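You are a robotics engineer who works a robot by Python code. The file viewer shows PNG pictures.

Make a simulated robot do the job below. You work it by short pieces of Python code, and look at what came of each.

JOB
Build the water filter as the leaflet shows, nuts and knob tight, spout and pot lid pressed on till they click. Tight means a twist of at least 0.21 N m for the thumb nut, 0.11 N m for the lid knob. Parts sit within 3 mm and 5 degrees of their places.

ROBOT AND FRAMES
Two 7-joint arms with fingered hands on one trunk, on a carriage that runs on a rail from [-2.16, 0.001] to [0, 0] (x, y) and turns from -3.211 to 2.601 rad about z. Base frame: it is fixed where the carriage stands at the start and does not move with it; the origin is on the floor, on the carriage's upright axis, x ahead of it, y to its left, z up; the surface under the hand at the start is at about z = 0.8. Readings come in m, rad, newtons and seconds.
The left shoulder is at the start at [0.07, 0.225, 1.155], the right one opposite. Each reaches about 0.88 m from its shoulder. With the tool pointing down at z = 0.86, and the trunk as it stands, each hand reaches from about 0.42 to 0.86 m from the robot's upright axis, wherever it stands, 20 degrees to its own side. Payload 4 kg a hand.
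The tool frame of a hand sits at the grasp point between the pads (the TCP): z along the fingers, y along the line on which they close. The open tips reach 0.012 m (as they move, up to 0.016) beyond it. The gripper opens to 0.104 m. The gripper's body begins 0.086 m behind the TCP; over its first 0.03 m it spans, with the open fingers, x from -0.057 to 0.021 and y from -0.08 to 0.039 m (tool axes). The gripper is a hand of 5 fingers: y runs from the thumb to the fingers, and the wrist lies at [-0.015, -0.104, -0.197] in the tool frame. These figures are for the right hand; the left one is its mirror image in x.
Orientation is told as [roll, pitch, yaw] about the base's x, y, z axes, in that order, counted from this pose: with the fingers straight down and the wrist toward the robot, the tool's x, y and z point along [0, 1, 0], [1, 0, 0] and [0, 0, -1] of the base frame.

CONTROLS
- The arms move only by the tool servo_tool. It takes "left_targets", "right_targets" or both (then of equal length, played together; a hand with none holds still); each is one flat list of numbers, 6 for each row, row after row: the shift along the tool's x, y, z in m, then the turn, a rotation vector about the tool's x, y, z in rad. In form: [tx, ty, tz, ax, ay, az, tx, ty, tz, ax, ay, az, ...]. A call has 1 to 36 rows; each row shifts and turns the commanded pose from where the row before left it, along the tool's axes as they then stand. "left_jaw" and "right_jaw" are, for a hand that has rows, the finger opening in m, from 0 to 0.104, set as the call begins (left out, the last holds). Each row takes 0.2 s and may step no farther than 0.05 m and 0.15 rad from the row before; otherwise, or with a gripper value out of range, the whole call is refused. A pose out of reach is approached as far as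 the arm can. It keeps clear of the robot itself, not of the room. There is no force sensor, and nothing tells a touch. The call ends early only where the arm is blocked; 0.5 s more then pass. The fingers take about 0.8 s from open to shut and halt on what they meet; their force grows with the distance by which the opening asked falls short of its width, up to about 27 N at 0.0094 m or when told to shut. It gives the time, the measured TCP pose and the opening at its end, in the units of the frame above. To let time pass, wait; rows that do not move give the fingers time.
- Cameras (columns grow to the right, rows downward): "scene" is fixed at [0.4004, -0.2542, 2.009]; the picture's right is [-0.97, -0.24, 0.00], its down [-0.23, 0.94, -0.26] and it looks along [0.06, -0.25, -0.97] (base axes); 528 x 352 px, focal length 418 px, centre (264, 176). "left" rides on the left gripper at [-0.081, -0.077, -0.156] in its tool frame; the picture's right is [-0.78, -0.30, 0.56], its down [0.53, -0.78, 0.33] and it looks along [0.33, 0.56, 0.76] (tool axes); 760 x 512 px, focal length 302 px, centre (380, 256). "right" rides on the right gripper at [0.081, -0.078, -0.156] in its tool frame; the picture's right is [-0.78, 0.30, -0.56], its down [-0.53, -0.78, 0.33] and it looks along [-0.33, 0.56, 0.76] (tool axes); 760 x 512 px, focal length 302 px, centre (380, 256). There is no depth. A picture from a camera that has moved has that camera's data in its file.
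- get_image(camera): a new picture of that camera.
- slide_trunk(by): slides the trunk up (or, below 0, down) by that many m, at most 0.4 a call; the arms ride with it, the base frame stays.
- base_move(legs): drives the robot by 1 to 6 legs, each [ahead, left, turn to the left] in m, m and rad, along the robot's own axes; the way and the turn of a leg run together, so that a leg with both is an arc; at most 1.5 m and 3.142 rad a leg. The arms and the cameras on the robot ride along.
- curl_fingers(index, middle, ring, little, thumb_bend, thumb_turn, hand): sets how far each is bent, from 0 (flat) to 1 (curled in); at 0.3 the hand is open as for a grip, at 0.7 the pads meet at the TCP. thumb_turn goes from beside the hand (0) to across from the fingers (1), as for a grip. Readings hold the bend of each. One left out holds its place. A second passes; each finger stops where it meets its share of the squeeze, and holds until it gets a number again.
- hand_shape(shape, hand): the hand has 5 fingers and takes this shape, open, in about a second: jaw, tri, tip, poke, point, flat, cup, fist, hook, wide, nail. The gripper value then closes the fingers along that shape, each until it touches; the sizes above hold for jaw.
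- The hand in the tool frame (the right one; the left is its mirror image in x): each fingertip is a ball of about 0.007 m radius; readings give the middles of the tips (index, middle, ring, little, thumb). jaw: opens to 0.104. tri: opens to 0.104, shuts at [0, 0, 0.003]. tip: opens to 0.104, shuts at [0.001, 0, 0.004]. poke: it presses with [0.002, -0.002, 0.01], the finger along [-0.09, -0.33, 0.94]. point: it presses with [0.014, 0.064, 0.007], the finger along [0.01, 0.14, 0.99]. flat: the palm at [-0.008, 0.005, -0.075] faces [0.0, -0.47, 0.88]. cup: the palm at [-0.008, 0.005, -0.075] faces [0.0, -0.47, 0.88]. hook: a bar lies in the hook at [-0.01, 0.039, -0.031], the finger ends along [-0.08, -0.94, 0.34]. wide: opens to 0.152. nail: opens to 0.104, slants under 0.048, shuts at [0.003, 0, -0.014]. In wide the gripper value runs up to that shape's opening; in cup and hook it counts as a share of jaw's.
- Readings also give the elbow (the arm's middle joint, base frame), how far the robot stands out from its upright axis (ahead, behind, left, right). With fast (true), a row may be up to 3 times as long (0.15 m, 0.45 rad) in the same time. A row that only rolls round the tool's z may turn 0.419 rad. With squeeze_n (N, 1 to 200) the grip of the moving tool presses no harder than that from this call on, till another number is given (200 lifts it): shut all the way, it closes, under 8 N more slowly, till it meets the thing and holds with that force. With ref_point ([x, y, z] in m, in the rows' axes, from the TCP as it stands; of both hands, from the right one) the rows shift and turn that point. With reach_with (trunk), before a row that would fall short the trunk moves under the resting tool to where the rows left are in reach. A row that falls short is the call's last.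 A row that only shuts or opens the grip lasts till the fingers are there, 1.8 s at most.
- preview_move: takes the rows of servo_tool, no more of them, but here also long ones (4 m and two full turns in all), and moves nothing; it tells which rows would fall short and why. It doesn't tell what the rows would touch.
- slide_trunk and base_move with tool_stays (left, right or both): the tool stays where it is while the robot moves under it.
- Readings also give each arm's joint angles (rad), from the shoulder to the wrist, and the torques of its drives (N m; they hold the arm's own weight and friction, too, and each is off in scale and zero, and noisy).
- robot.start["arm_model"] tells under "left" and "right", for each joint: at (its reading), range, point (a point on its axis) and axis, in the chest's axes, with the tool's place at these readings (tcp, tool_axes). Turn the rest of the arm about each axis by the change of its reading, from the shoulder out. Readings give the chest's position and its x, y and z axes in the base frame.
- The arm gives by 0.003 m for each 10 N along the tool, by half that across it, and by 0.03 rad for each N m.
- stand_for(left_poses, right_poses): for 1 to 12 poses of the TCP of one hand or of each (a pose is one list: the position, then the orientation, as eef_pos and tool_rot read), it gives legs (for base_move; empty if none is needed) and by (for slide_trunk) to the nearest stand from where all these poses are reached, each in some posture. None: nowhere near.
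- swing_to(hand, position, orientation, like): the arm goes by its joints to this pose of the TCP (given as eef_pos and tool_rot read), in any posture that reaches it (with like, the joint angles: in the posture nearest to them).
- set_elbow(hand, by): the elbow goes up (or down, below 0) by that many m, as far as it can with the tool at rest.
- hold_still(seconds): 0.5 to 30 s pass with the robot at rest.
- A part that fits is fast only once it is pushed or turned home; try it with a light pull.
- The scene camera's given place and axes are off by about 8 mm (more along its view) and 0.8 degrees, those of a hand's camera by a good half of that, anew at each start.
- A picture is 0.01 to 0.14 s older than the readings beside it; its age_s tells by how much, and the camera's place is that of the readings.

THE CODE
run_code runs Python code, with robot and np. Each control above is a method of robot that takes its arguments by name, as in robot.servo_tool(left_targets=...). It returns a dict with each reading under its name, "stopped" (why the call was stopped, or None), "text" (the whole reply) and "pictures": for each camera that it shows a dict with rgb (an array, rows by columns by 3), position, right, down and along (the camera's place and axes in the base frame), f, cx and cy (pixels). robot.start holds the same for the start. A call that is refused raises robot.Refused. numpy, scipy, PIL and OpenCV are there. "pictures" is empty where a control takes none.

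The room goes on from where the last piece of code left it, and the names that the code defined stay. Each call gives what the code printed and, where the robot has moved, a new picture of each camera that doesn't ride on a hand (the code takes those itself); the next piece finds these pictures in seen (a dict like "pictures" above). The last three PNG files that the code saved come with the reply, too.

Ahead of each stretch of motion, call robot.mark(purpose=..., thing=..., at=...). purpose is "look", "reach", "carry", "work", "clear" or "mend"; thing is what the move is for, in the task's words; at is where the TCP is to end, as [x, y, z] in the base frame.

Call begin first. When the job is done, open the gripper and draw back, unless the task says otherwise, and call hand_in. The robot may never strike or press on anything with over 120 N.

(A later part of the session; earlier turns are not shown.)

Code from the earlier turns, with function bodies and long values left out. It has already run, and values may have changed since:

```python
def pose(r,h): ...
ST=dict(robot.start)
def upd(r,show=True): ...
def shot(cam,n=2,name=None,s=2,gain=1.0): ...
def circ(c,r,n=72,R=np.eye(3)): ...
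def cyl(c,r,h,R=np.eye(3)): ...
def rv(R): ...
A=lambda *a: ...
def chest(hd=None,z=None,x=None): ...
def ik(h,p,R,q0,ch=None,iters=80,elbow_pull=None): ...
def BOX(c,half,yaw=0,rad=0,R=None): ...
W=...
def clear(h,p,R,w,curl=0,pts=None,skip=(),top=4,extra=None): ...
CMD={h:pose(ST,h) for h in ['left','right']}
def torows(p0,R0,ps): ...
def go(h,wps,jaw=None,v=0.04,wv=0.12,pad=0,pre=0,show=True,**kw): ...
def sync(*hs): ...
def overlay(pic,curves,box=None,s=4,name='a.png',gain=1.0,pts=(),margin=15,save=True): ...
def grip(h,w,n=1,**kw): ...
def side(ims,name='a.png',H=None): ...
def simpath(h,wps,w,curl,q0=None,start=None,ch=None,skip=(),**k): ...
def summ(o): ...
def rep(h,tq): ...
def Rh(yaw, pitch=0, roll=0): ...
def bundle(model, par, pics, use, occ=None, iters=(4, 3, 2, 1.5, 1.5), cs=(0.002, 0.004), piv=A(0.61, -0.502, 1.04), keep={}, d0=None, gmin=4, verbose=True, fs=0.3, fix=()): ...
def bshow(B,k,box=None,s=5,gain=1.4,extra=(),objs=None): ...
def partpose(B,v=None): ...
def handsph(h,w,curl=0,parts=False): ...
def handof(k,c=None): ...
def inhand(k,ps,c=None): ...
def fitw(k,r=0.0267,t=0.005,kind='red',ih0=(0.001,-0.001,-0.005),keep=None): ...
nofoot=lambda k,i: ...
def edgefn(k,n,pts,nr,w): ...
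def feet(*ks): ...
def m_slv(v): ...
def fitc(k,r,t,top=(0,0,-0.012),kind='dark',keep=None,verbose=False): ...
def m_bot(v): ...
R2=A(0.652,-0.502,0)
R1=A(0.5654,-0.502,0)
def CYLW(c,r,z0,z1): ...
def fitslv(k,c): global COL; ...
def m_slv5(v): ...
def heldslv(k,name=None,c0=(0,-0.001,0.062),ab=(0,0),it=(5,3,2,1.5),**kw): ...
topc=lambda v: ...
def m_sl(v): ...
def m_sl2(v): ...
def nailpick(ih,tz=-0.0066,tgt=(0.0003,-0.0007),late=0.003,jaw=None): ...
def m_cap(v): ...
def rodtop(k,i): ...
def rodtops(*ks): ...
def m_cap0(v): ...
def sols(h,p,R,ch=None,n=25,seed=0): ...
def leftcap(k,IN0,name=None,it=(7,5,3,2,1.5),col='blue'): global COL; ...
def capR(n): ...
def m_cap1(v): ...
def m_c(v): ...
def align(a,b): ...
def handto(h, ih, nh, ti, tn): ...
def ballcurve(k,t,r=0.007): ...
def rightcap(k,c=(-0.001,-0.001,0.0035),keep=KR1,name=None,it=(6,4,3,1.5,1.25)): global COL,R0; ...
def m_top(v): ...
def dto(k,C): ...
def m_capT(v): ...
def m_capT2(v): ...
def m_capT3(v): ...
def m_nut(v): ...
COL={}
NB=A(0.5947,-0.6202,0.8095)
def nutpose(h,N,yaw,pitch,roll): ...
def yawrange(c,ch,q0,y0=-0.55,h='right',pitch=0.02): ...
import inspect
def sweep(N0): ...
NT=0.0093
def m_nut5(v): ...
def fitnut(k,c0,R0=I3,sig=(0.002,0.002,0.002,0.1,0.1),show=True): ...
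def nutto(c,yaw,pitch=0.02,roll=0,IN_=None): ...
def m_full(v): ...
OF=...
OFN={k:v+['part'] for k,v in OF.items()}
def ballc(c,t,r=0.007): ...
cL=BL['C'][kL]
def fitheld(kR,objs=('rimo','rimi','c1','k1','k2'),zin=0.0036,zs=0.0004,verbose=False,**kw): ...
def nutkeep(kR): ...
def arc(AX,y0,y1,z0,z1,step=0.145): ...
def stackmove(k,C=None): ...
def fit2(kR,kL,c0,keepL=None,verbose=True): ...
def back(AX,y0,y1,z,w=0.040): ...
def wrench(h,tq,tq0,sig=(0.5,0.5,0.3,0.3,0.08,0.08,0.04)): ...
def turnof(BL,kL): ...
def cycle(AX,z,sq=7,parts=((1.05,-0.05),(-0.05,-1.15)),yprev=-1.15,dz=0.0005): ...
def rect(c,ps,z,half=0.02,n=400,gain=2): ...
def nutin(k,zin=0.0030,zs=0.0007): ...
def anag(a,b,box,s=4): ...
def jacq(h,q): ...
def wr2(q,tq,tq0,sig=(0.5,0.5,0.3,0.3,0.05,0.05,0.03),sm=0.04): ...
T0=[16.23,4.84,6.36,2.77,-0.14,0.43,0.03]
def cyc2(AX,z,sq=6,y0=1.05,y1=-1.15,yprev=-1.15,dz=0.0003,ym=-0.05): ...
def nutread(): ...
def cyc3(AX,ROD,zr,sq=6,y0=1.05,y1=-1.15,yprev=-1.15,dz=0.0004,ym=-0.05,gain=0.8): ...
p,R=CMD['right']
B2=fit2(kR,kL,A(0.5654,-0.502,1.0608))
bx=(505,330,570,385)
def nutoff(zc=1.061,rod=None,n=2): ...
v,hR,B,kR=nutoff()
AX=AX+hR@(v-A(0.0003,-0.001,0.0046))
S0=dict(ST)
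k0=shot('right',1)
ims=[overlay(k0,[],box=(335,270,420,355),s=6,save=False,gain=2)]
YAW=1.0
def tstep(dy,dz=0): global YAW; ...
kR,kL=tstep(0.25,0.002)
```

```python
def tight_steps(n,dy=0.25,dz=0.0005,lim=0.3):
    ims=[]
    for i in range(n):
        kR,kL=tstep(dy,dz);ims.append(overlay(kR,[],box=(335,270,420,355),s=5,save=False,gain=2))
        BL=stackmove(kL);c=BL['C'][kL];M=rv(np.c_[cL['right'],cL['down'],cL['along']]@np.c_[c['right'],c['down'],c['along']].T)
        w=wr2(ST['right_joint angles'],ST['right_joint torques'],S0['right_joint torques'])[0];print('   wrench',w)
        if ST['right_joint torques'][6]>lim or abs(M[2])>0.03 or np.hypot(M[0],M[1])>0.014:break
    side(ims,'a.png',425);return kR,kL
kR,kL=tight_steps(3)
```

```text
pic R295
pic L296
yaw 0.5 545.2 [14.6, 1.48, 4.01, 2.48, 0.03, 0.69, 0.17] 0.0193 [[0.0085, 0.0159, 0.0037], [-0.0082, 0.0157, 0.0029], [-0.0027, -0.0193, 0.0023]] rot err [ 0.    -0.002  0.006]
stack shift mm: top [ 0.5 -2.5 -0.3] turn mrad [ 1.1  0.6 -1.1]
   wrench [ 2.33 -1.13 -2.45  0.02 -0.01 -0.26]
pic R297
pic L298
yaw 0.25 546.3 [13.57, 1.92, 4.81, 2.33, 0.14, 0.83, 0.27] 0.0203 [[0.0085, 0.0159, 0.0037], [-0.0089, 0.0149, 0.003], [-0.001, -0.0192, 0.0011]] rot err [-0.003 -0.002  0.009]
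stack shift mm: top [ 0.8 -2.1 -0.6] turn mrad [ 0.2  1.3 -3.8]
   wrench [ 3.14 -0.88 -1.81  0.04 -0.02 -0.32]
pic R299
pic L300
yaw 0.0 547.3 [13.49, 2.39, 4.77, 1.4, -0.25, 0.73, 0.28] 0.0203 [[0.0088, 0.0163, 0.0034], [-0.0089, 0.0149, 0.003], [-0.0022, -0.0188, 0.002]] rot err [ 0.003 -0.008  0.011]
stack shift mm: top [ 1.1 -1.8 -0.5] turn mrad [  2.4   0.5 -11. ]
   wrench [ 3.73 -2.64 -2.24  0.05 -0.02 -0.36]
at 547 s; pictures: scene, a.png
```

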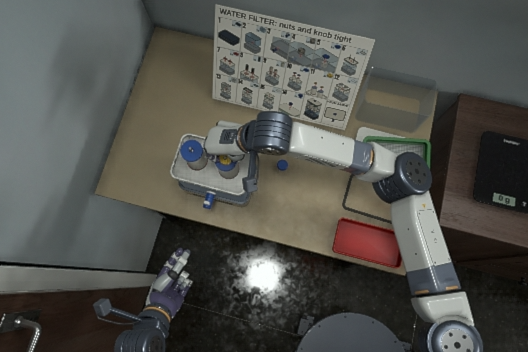

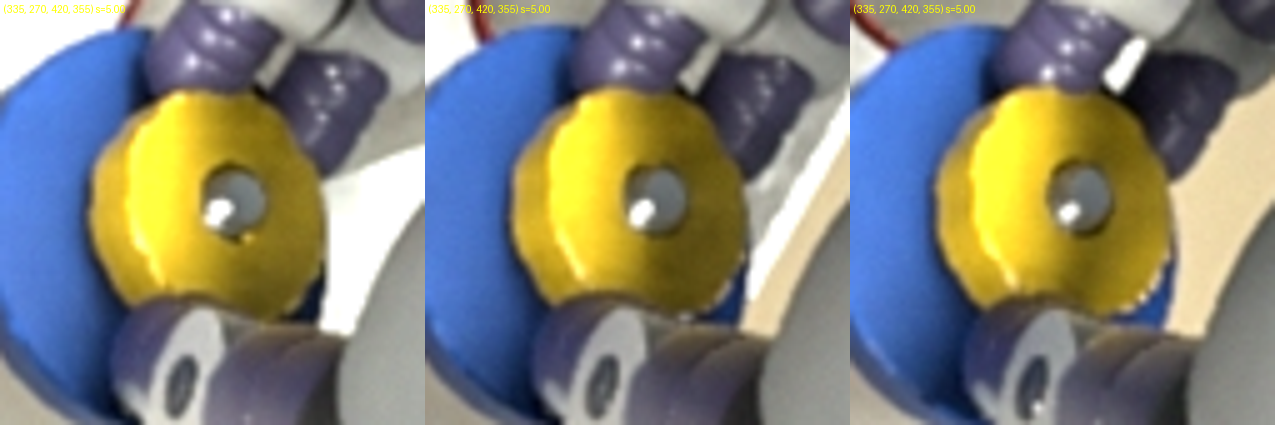

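```python
print(wr2(ST['right_joint angles'],ST['right_joint torques'],T0),wr2(ST['right_joint angles'],ST['right_joint torques'],[14.67,3.77,5.8,2.08,-0.19,0.38,0.0]))
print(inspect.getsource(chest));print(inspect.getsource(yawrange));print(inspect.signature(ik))
print({k:v for k,v in ST.items() if 'base' in k or 'chest' in k})
W['nutA']=W['nutA']
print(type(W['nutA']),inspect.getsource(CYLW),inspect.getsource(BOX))
```

```text
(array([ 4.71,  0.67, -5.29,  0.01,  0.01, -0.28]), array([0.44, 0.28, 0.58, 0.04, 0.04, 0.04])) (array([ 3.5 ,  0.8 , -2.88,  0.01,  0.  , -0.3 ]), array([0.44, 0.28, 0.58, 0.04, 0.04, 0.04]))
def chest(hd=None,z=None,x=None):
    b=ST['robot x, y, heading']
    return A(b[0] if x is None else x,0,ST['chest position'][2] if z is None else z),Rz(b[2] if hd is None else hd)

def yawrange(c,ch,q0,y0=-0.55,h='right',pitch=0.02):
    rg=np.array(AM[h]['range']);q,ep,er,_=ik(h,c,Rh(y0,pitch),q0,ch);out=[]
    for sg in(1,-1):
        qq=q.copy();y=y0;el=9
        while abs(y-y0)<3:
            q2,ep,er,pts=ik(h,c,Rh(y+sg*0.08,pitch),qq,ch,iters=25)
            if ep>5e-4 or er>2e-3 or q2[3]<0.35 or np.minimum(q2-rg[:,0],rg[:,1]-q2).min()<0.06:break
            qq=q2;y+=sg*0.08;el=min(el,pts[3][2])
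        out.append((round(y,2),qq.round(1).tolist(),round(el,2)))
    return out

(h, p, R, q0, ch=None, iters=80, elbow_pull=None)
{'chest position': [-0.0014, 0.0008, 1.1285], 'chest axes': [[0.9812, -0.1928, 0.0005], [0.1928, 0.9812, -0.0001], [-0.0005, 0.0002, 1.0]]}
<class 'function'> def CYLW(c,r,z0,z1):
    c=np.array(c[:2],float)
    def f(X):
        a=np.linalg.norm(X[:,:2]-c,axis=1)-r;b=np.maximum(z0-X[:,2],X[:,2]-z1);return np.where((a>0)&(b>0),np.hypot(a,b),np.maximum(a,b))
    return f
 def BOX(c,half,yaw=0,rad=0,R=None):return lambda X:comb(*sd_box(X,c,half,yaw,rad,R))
at 547 s; pictures: none, as the robot has not moved
```

```python
W['nutA']=CYLW(R1,0.015,1.05,1.068)
NBv=A(NB[0],NB[1],0.81)
qR=np.array(ST['right_joint angles']);qL=np.array(ST['left_joint angles'])
for hd in (0.0,0.05,0.1,0.15,0.2):
  for z in (1.13,):
    ch=chest(hd,z)
    q,ep,er,pts=ik('left',*CMD['left'],qL,ch);print('hd',hd,'left',q.round(2),round(ep,4),round(er,3))
    for yaw in (0.38,0.5):
        p,R,_=nutpose('right',NBv,yaw,0.0,0.0);q,ep,er,pts=ik('right',p,R,qR,ch);print('   nutB yaw',yaw,q.round(2),round(ep,4),clear('right',p,R,0.042,2,pts,('table','nutB'),3))
    print('   rod2',yawrange(A(R2[0],R2[1],1.066),ch,qR))
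```

```text
hd 0.0 left [ 1.57 -0.08 -1.4   0.93  1.94 -1.03  2.04] 0.0 0.0
   nutB yaw 0.38 [ 1.    1.09 -0.92  0.71  1.86 -1.05 -1.01] 0.0002 [(9, 'cam', 'plate'), (15, 'cam', 'tank'), (21, 'index', 'base')]
   nutB yaw 0.5 [ 1.06  1.02 -0.9   0.56  1.87 -1.16 -1.19] 0.0002 [(17, 'index', 'base'), (21, 'cam', 'plate'), (26, 'index', 'tank')]
   rod2 [(0.89, [1.7, 0.8, -0.9, 0.4, 1.6, -1.7, -1.2], np.float64(1.13)), (-1.67, [1.8, 0.7, -1.5, 0.9, 0.9, -1.9, 1.6], np.float64(1.13))]
hd 0.05 left [ 1.58 -0.17 -1.39  0.84  1.95 -1.06  1.98] 0.0 0.0
   nutB yaw 0.38 [ 0.94  1.18 -0.93  0.76  1.94 -1.02 -1.01] 0.0 [(9, 'cam', 'plate'), (15, 'cam', 'tank'), (21, 'index', 'base')]
   nutB yaw 0.5 [ 0.99  1.12 -0.91  0.62  1.94 -1.14 -1.19] 0.0001 [(17, 'index', 'base'), (21, 'cam', 'plate'), (26, 'index', 'tank')]
   rod2 [(0.97, [1.7, 0.8, -1.0, 0.4, 1.6, -1.7, -1.3], np.float64(1.12)), (-1.59, [1.7, 0.8, -1.4, 1.0, 0.8, -1.9, 1.6], np.float64(1.13))]
hd 0.1 left [ 1.58 -0.26 -1.38  0.74  1.97 -1.08  1.92] 0.0001 0.0
   nutB yaw 0.38 [ 0.88  1.27 -0.97  0.8   2.04 -0.98 -1.03] 0.0 [(9, 'cam', 'plate'), (15, 'cam', 'tank'), (21, 'index', 'base')]
   nutB yaw 0.5 [ 0.93  1.21 -0.94  0.67  2.04 -1.11 -1.2 ] 0.0 [(17, 'index', 'base'), (21, 'cam', 'plate'), (26, 'index', 'tank')]
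   rod2 [(0.97, [1.7, 0.9, -1.0, 0.5, 1.6, -1.7, -1.2], np.float64(1.13)), (-1.43, [1.7, 1.0, -1.3, 1.2, 0.8, -1.9, 1.5], np.float64(1.13))]
hd 0.15 left [ 1.59 -0.37 -1.37  0.61  1.99 -1.11  1.85] 0.0001 0.0
   nutB yaw 0.38 [ 0.84  1.36 -1.04  0.83  2.18 -0.94 -1.06] 0.0001 [(9, 'cam', 'plate'), (15, 'cam', 'tank'), (21, 'index', 'base')]
   nutB yaw 0.5 [ 0.88  1.3  -0.99  0.71  2.17 -1.07 -1.22] 0.0 [(17, 'index', 'base'), (21, 'cam', 'plate'), (26, 'index', 'tank')]
   rod2 [(1.05, [1.7, 1.0, -1.0, 0.4, 1.6, -1.8, -1.3], np.float64(1.13)), (-1.43, [1.7, 1.1, -1.3, 1.2, 0.8, -1.9, 1.5], np.float64(1.13))]
hd 0.2 left [ 1.65 -0.38 -1.52  0.49  2.21 -1.1   1.76] 0.0591 0.079
   nutB yaw 0.38 [ 0.84  1.45 -1.15  0.85  2.34 -0.89 -1.12] 0.0 [(9, 'cam', 'plate'), (15, 'cam', 'tank'), (21, 'index', 'base')]
   nutB yaw 0.5 [ 0.85  1.39 -1.1   0.73  2.32 -1.03 -1.26] 0.0001 [(17, 'index', 'base'), (21, 'cam', 'plate'), (26, 'index', 'tank')]
   rod2 [(1.13, [1.7, 1.0, -1.0, 0.4, 1.6, -1.9, -1.4], np.float64(1.13)), (-1.35, [1.6, 1.2, -1.2, 1.3, 0.8, -1.9, 1.4], np.float64(1.13))]
at 547 s; pictures: none, as the robot has not moved
```

```python
p,R=CMD['right']
robot.mark(purpose='clear',thing='thumb nut',at=[0.566,-0.51,1.1])
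wps=[(p+A(0,0,0.003),R),(p+A(0,0,0.03),R,0.015),(A(0.565,-0.55,1.11),Rh(0.15,0.02),0.03)]
o=simpath('right',wps,0.042,2,skip=());summ(o);print([t[5] for t in o])
go('right',wps,jaw=0.042,pre=2)
pB,RB,_=nutpose('right',NBv,0.45,0.0,0.0)
robot.mark(purpose='reach',thing='second thumb nut',at=[float(x) for x in pB.round(3)])
pr0=pose(ST,'right');pl0=pose(ST,'left')
r=upd(robot.base_move(legs=[[0,0,0.245]],tool_stays='both'),False);print(r['stopped'],ST['robot x, y, heading'])
for h,p0 in(('right',pr0),('left',pl0)):print(h,(pose(ST,h)[0]-p0[0])*1000,rv(pose(ST,h)[1]@p0[1].T),ST[h+'_joint angles'])
sync()
kR=shot('right',3,'r.png',2);kL=shot('left',4,'l.png',2)
```

```text
n 5 min clear (4, 'thumb', 'core1') maxerr 0.0 max dq 0.17 q4max 1.39 end q [ 1.57  0.93 -0.94  1.11  1.41 -1.48 -0.22] el [ 0.19 -0.53  1.14] min el z 1.117
[(4, 'thumb', 'core1'), (8, 'thumb', 'nutA'), (18, 'thumb', 'nutA'), (27, 'index', 'nutA'), (42, 'index', 'nutA')]
right t 549.7 pos [ 0.5645 -0.5504  1.1084] err mm [-0.5 -0.4 -1.6] rot err [ 0.006 -0.003 -0.003] w 0.0427 
  q [1.566, 0.922, -0.923, 1.101, 1.407, -1.484, -0.218] el [0.1891, -0.5315, 1.1405] chest z 1.1284 
  tq [16.16, 0.31, 4.98, 3.16, 0.23, 0.87, 0.04]
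None [0.0027, -0.0005, 0.052]
right [-0.6 -2.1 -0.4] [-0.0049 -0.0007  0.0019] [1.452, 1.339, -0.841, 1.295, 1.485, -1.494, -0.187]
left [-0.7 -1.5 -0.6] [-0.0006  0.0029  0.001 ] [1.557, -0.183, -1.349, 0.815, 1.911, -1.077, 1.976]
pic R301
pic L302
at 552 s; pictures: scene, r.png, l.png
```

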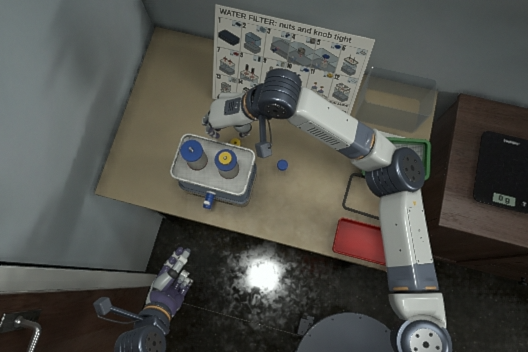

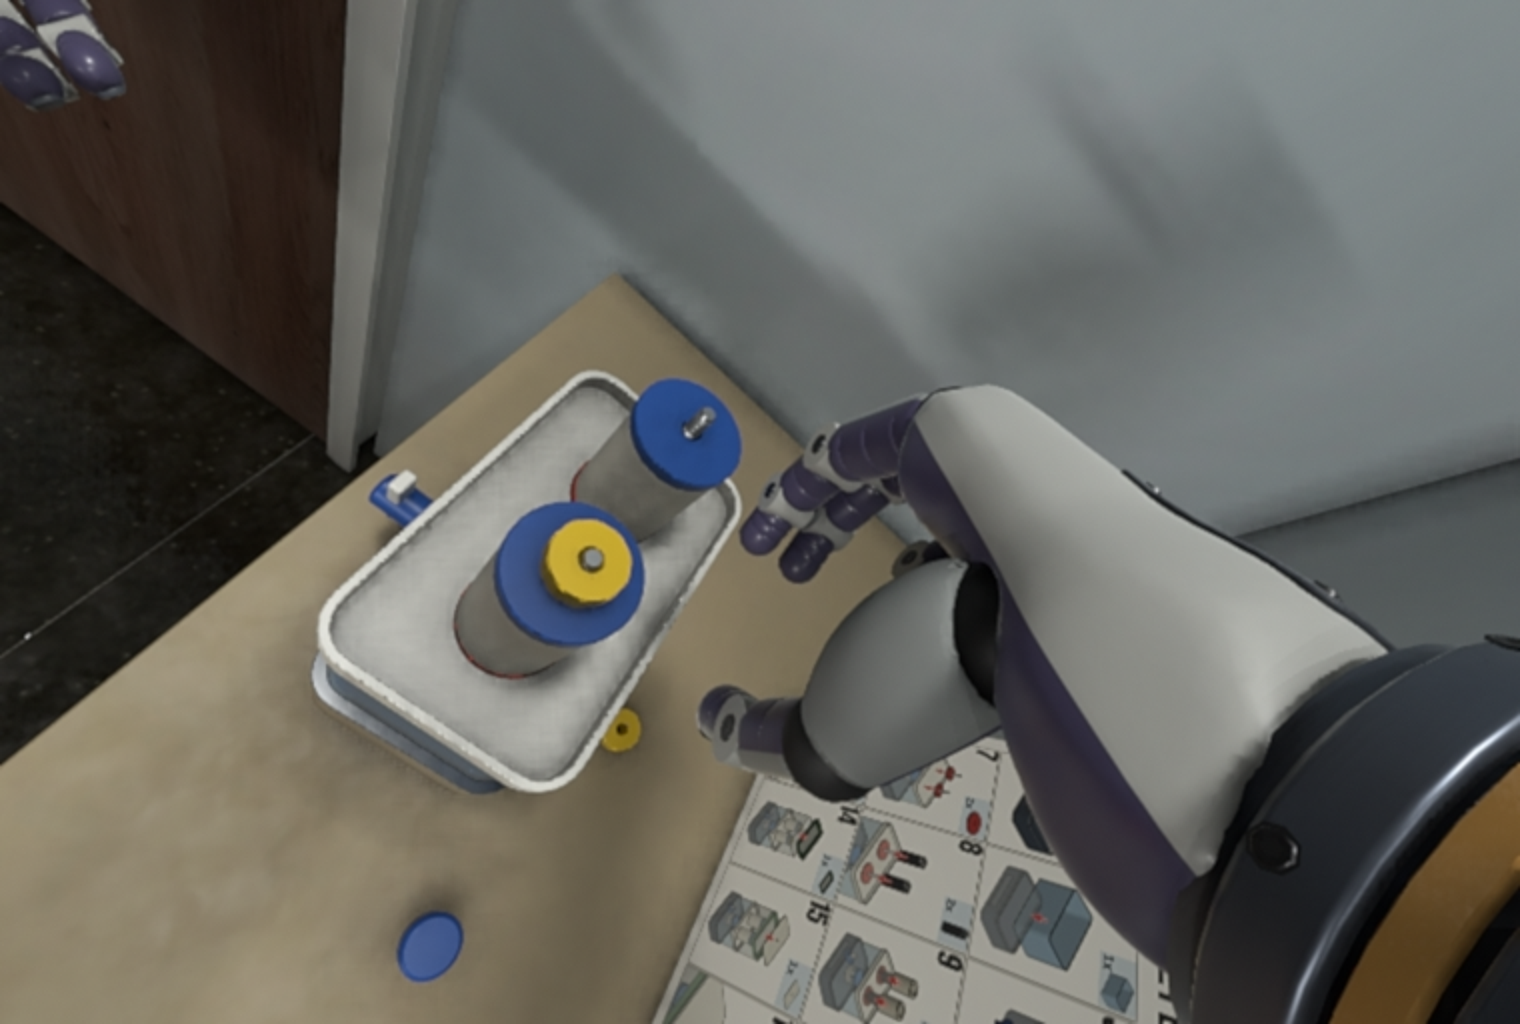

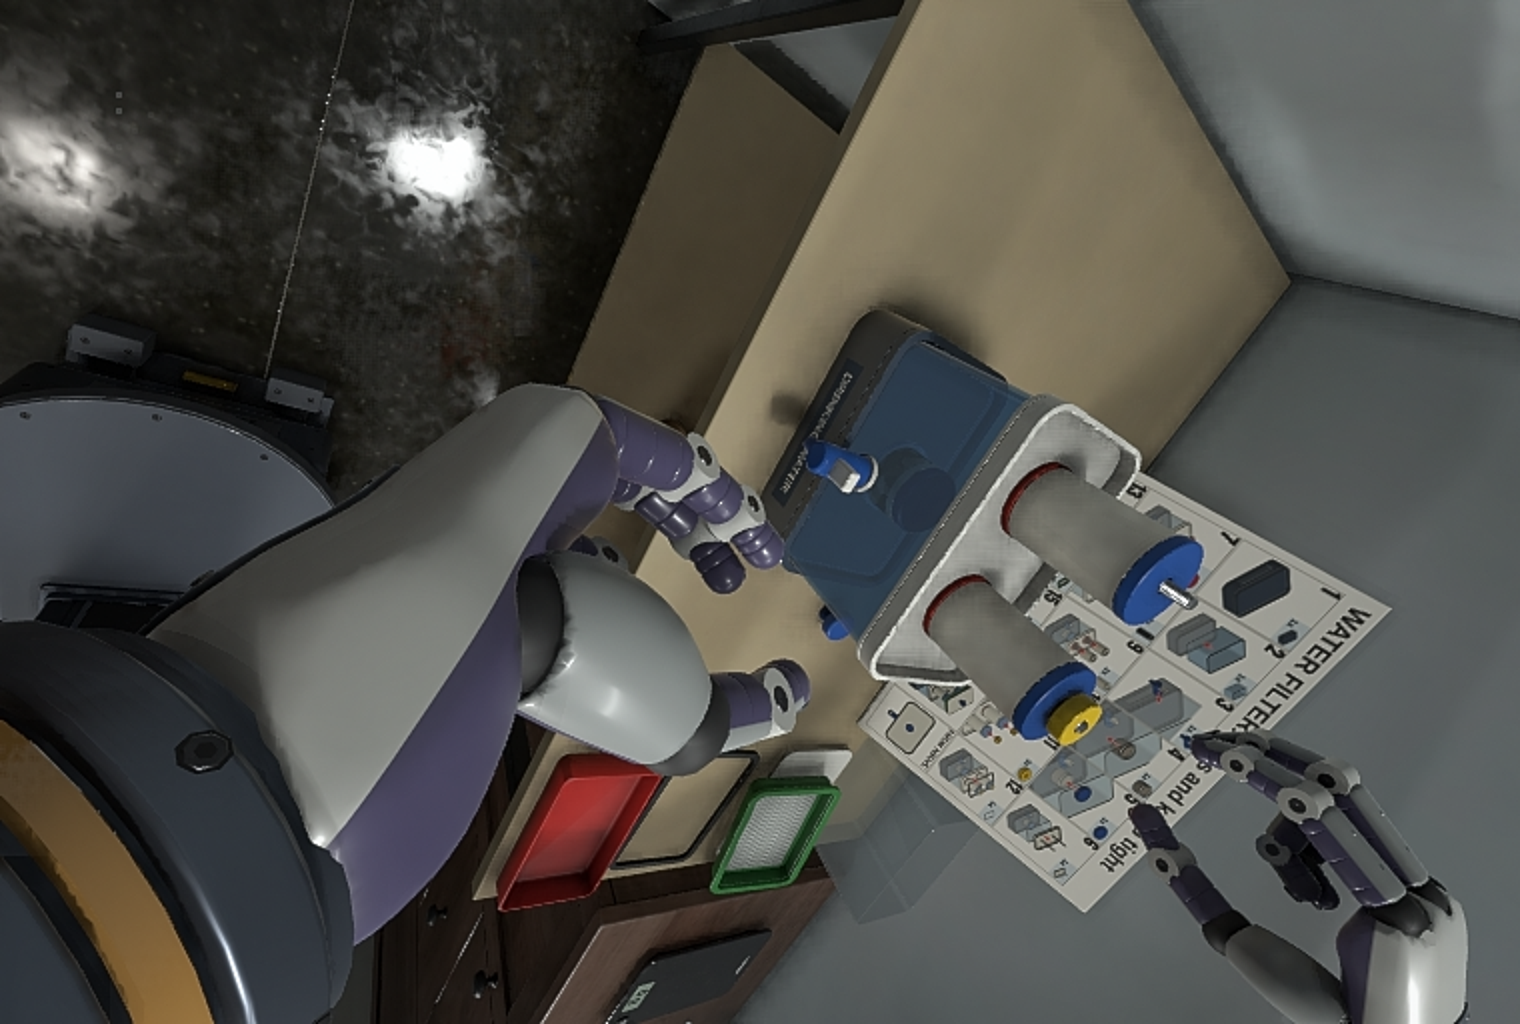

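```python
def m_full1(v):
    o=m_full(v);o['n1']=cyl(R1+A(0,0,1.0607),0.015,NT);return o
OF1={k:v+['n1'] for k,v in OF.items()};OF1['n1']=['rod1']
B=bundle(m_full1,dict(kz=(1.0477,0.0001)),[kR,kL],{kR:['rimo','rimi','c1','c2','k1','k2','n1'],kL:['rimo','rimi','c1','c2','k1','k2','n1']},OF1,nomask=(kL,))
cL=B['C'][kL]
hov=pB+A(0,-0.002,0.03)
wps=[(A(0.575,-0.625,1.08),Rh(0.35,0.02)),(A(0.59,-0.64,0.98),RB),(A(0.593,-0.628,0.88),RB),(hov,RB,0.025)]
o=simpath('right',wps,0.042,2,skip=('table','nutB'));summ(o);print([t[5] for t in o])
assert min(t[5][0] for t in o)>=12 and max(t[3] for t in o)<0.001
go('right',wps,pad=1)
kR=shot('right',3,'r.png',2)
par=dict(x=(NB[0],0.003),y=(NB[1],0.003),z=(0.8097,0.0006),a=(0,0.002),b=(0,0.002))
COL['part']='yellow'
Bn=bundle(m_nut5,par,[kR],{kR:['part','nh']},{},cs=(1e-5,1e-5),piv=NBv);COL.clear()
ih=inhand(kR,partpose(Bn));print(ih[0]*1000)
side([bshow(Bn,kR,objs=['part'])],'a.png',600)
```

```text
kz=1.0475±0.0001
{'R301': [1.2, -0.1, -0.4, 2.2, 0.5, 13.5], 'L302': [3.1, 2.0, -2.6, 2.1, 0.0, 14.4]} [('R301', 'rimo', 176, 0.16), ('R301', 'rimi', 179, 0.23), ('R301', 'c1', 5, 0.1), ('R301', 'c2', 28, 0.11), ('R301', 'k1', 152, 0.15), ('R301', 'k2', 113, 0.2), ('R301', 'n1', 77, 0.2), ('L302', 'rimo', 146, 0.17), ('L302', 'rimi', 151, 0.19), ('L302', 'c1', 64, 0.12), ('L302', 'c2', 65, 0.1), ('L302', 'k1', 60, 0.22), ('L302', 'k2', 78, 0.19), ('L302', 'n1', 38, 0.24)]
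n 10 min clear (22, 'index', 'base') maxerr 0.0 max dq 0.28 q4max 1.1 end q [ 0.96  1.17 -0.81  0.73  1.85 -1.15 -1.05] el [ 0.23 -0.52  1.06] min el z 1.057
[(56, 'index', 'core1'), (80, 'index', 'core1'), (76, 'index', 'plate'), (55, 'index', 'plate'), (47, 'index', 'plate'), (38, 'index', 'plate'), (34, 'index', 'plate'), (34, 'index', 'plate'), (28, 'index', 'base'), (22, 'index', 'base')]
right t 554.9 pos [ 0.5946 -0.6203  0.8434] err mm [-0.9  1.5  0.8] rot err [ 0.001  0.    -0.003] w 0.0427 
  q [0.953, 1.145, -0.756, 0.717, 1.798, -1.166, -1.051] el [0.2282, -0.5188, 1.0567] chest z 1.1312 
  tq [12.16, 10.85, 4.18, 3.2, 0.59, 0.52, 0.07]
pic R303
x=0.5937±0.0004  y=-0.6204±0.0002  z=0.8082±0.0007  a=0.0001±0.0040  b=-0.0006±0.0040
{'R303': [0.0, 0.0, 0.0, -0.0, 0.0, -0.0]} [('R303', 'part', 79, 0.15), ('R303', 'nh', 24, 0.36)]
[ 0.0294 -1.8387 35.2481]
at 555 s; pictures: scene, r.png, a.png
```

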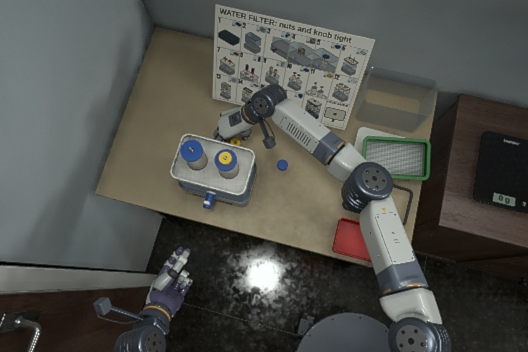

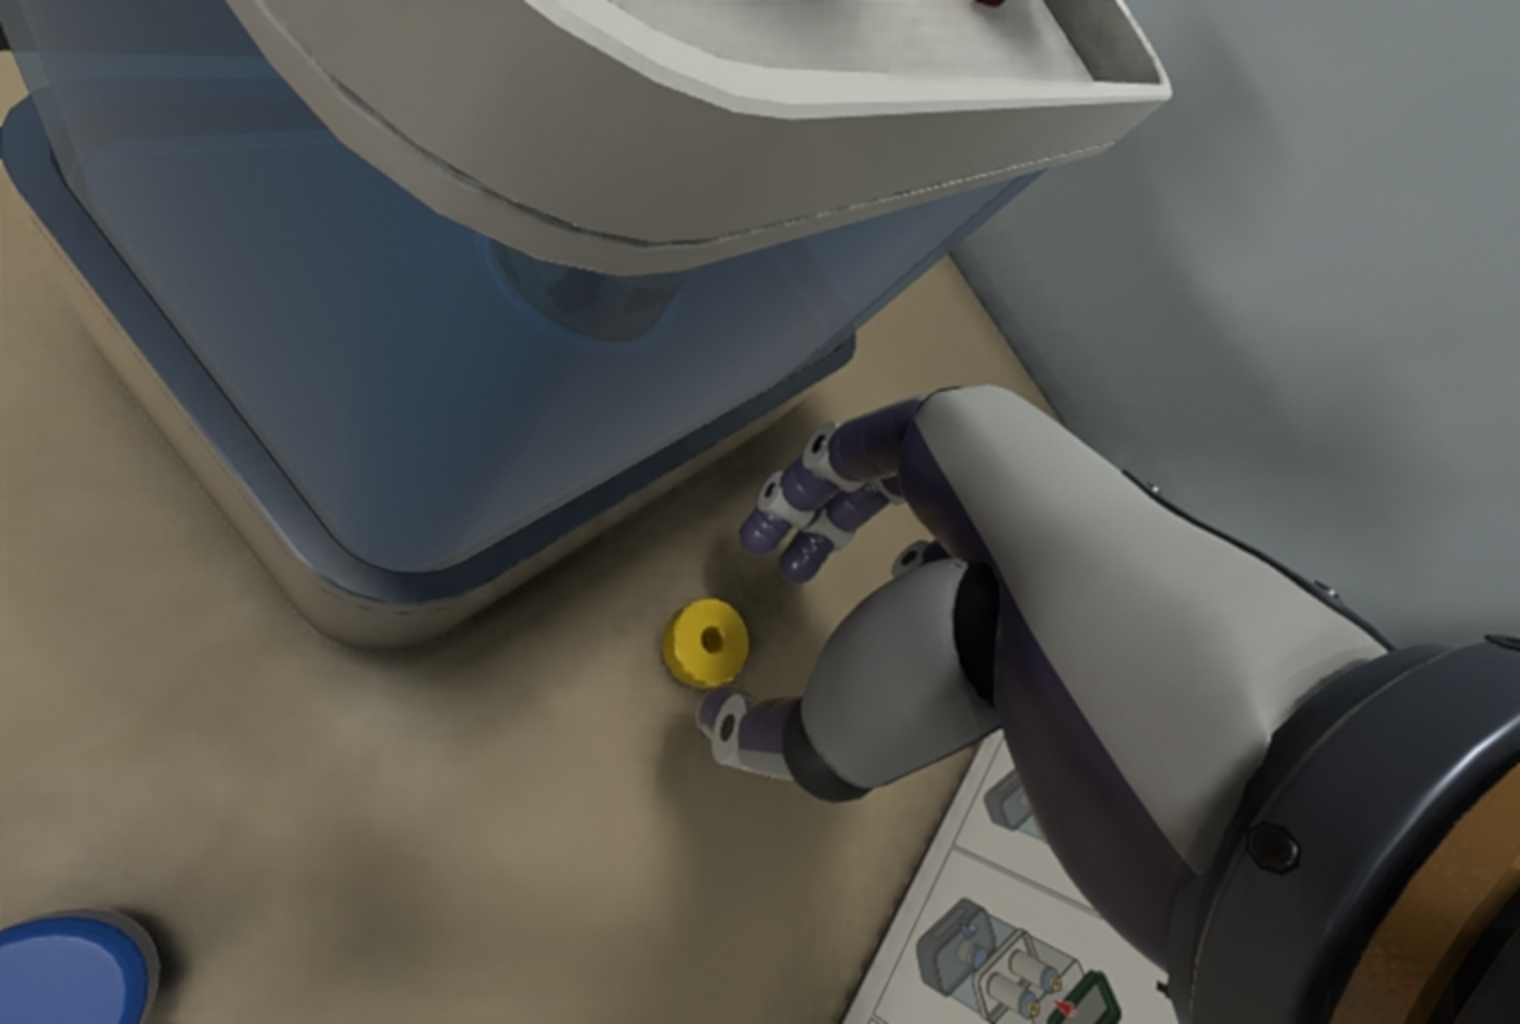

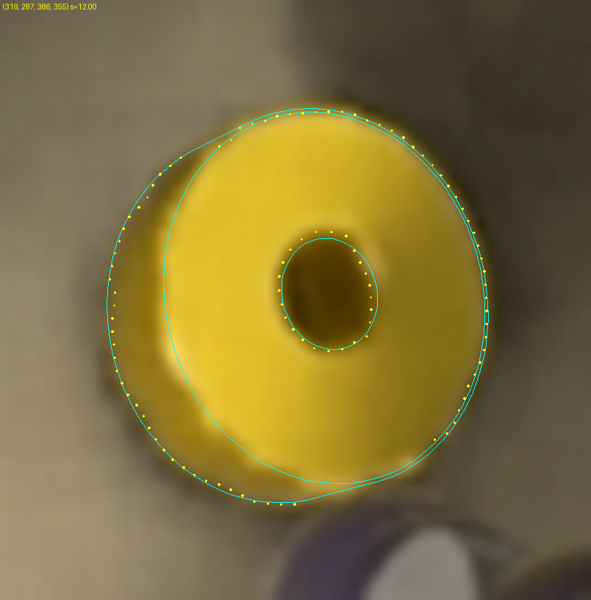

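```python
p,R=CMD['right'];tq0=ST['right_joint torques']
go('right',[(p+A(0.0003,0.0002,-0.024),R,0.012),(p+A(0.0003,0.0002,-0.0305),R,0.004)],jaw=0.038,show=False);rep('right',tq0)
r=grip('right',0.0,squeeze_n=6)
kR=shot('right',2)
Bn=nutin(kR,0.0034,0.0015);ih=inhand(kR,partpose(Bn));print(ih[0]*1000)
side([bshow(Bn,kR,box=(335,270,420,355),s=8,gain=2),overlay('R244',[],box=(335,270,420,355),s=8,save=False,gain=2)],'a.png',680)
```

```text
pos [ 0.5954 -0.6219  0.8141] err [-0.4 -0.3  2. ] rot [ 0.001  0.    -0.003] F [-0.1  0.3  0.5] w 0.0385
right t 557.4 pos [ 0.5954 -0.6219  0.8141] err mm [-0.4 -0.3  2. ] rot err [ 0.001  0.    -0.003] w 0.0249 
  q [0.916, 1.105, -0.74, 0.656, 1.81, -1.134, -1.108] el [0.2365, -0.5135, 1.0423] chest z 1.1312 
  tq [12.22, 11.26, 3.98, 2.68, 0.65, 0.47, 0.02]
  tips [[0.0077, 0.0183, 0.004], [-0.0095, 0.0185, 0.0034], [-0.0248, -0.0074, -0.0564], [-0.0353, -0.0075, -0.0618], [0.0002, -0.0202, 0.0029]] [0.62, 0.62, 0.96, 0.97, 0.59, 1.0]
pic R304
[-1.2046 -0.8153  5.0744]
at 557 s; pictures: scene, a.png
```

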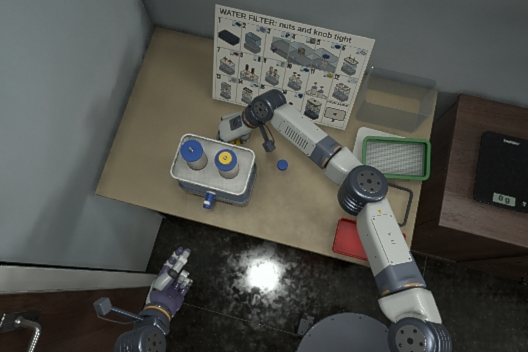

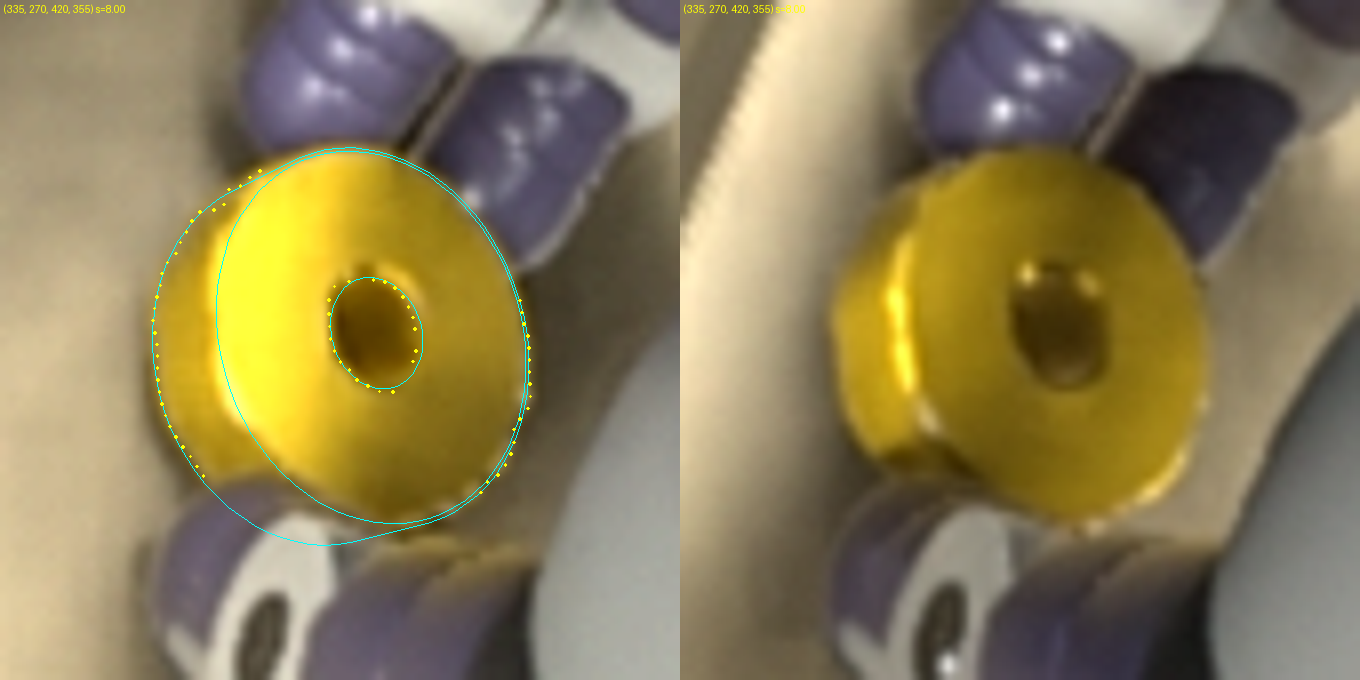

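```python
IN=A(-0.0004,-0.0012,0.0034)
hv=nutto(A(0.6505,-0.5025,1.0825),0.8)
robot.mark(purpose='carry',thing='second thumb nut',at=[float(x) for x in hv[0].round(3)])
p,R=CMD['right']
wps=[(p+A(0,0,0.016),R,0.008),(p+A(0,-0.008,0.06),R,0.025),(A(0.595,-0.635,0.98),RB),(A(0.605,-0.615,1.075),Rh(0.55,0.02)),(A(0.635,-0.54,1.105),Rh(0.72,0.02),0.035),(hv[0]+A(0,0,0.014),hv[1],0.02),hv+(0.012,)]
o=simpath('right',wps,0.022,2,skip=('table','nutB'));summ(o);print([t[5] for t in o])
assert min(t[5][0] for t in o)>=10 and max(t[3] for t in o)<0.001
r=go('right',wps[:1]);print(ST['right_fingertips'])
k=shot('right',1);Bn=nutin(k,0.0034,0.0015);ih=inhand(k,partpose(Bn));print(ih[0]*1000)
if abs(ST['right_gripper_width']-0.022)<0.004 and abs(ih[0][2]-0.004)<0.0025:
    r=go('right',wps[1:],pad=1);print(ST['right_fingertips'])
    kR=shot('right',3,'r.png',2);kL=shot('left',4)
    side([overlay(kR,[],box=(300,260,460,380),s=6,save=False,gain=1.6),overlay(kL,[],box=(540,250,660,360),s=7,save=False,gain=1.8)],'a.png',720)
```

```text
n 18 min clear (13, 'thumb', 'rod2') maxerr 0.0 max dq 0.14 q4max 0.72 end q [ 1.64  0.92 -0.91  0.62  1.59 -1.67 -0.99] el [ 0.32 -0.47  1.16] min el z 1.045
[(17, 'cam', 'plate'), (18, 'cam', 'plate'), (29, 'index', 'base'), (37, 'palm', 'plate'), (36, 'index', 'plate'), (37, 'index', 'plate'), (45, 'index', 'plate'), (51, 'index', 'plate'), (65, 'index', 'core2'), (66, 'index', 'core2'), (49, 'index', 'core2'), (38, 'index', 'core2'), (30, 'index', 'rod2'), (23, 'index', 'rod2'), (21, 'index', 'rod2'), (24, 'thumb', 'rod2'), (18, 'thumb', 'rod2'), (13, 'thumb', 'rod2')]
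right t 558.3 pos [ 0.5951 -0.6209  0.829 ] err mm [-0.7  0.7  0.9] rot err [-0.001 -0.    -0.004] w 0.0248 
  q [0.93, 1.124, -0.738, 0.689, 1.796, -1.152, -1.075] el [0.2322, -0.513, 1.046] chest z 1.1312 
  tq [12.87, 10.46, 4.16, 2.79, 0.69, 0.43, 0.0]
[[0.0095, 0.0173, 0.0032], [-0.0095, 0.0185, 0.0034], [-0.0247, -0.0058, -0.0634], [-0.0367, -0.0072, -0.0678], [0.0002, -0.0194, 0.0027]]
pic R305
[-1.8565  0.5003  6.9061]
at 558 s; pictures: scene
```

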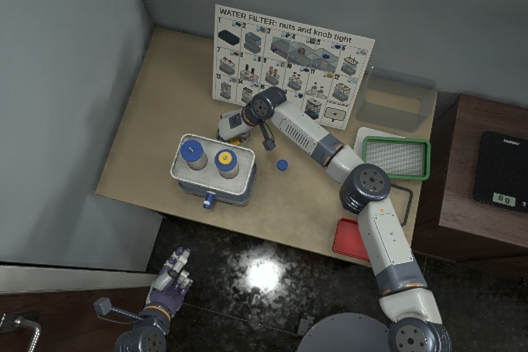

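```python
k2=shot('right',3)
side([bshow(Bn,k,box=(335,270,420,355),s=7,gain=2),overlay(k2,[],box=(335,270,420,355),s=7,save=False,gain=2),overlay('R304',[],box=(335,270,420,355),s=7,save=False,gain=2)],'a.png',595)
```

```text
pic R306
at 558 s; pictures: a.png
```

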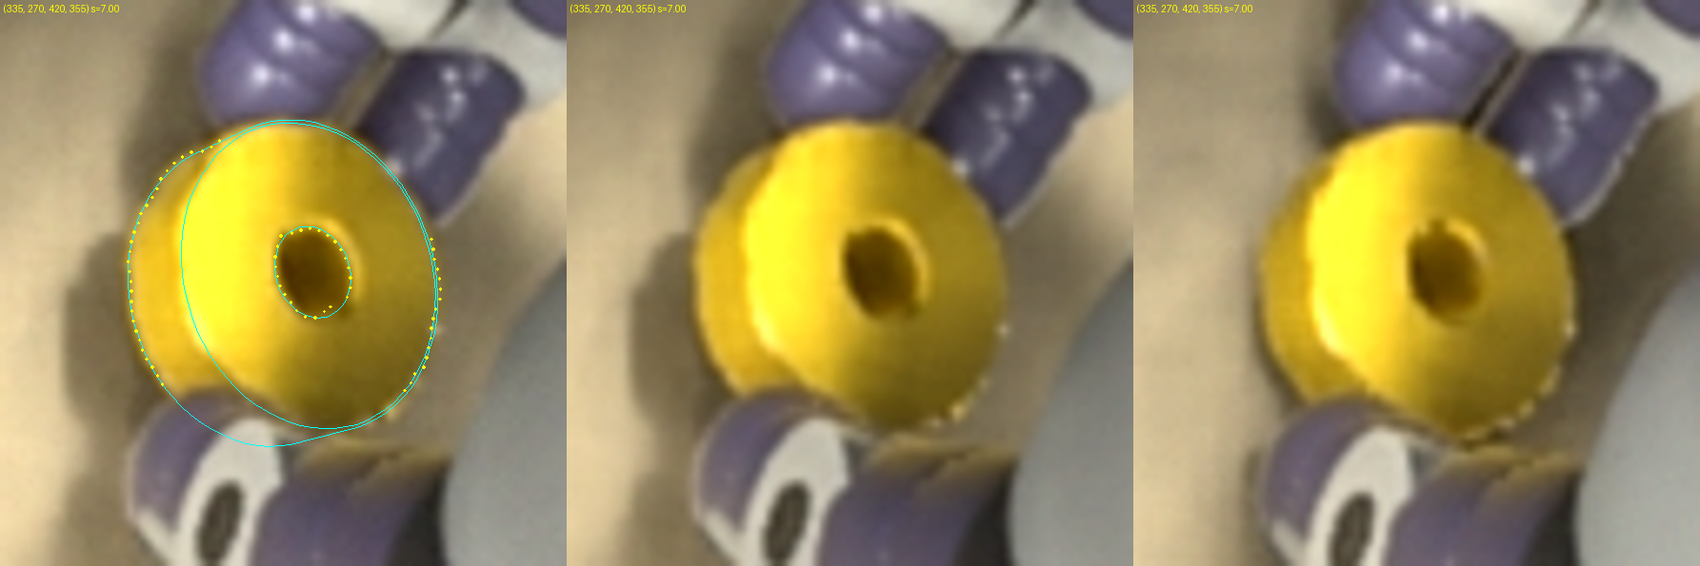

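```python
r=go('right',wps[1:],pad=1);print(ST['right_fingertips'])
kR=shot('right',3,'r.png',2);kL=shot('left',4)
side([overlay(kR,[],box=(300,260,460,380),s=6,save=False,gain=1.6),overlay(kL,[],box=(540,250,660,360),s=7,save=False,gain=1.8)],'a.png',720)
```

```text
right t 562.2 pos [ 0.6506 -0.4991  1.0863] err mm [-0.4  2.3  0.4] rot err [-0.003  0.001 -0.   ] w 0.0236 
  q [1.641, 0.89, -0.871, 0.595, 1.539, -1.686, -1.002] el [0.3154, -0.4643, 1.1589] chest z 1.1302 
  tq [16.12, 0.18, 2.96, 4.0, 0.7, 0.51, -0.02]
[[0.0087, 0.0162, 0.0023], [-0.0095, 0.0185, 0.0034], [-0.0246, -0.0044, -0.0651], [-0.0367, -0.0059, -0.0707], [0.0002, -0.0194, 0.0027]]
pic R307
pic L308
at 562 s; pictures: scene, r.png, a.png
```

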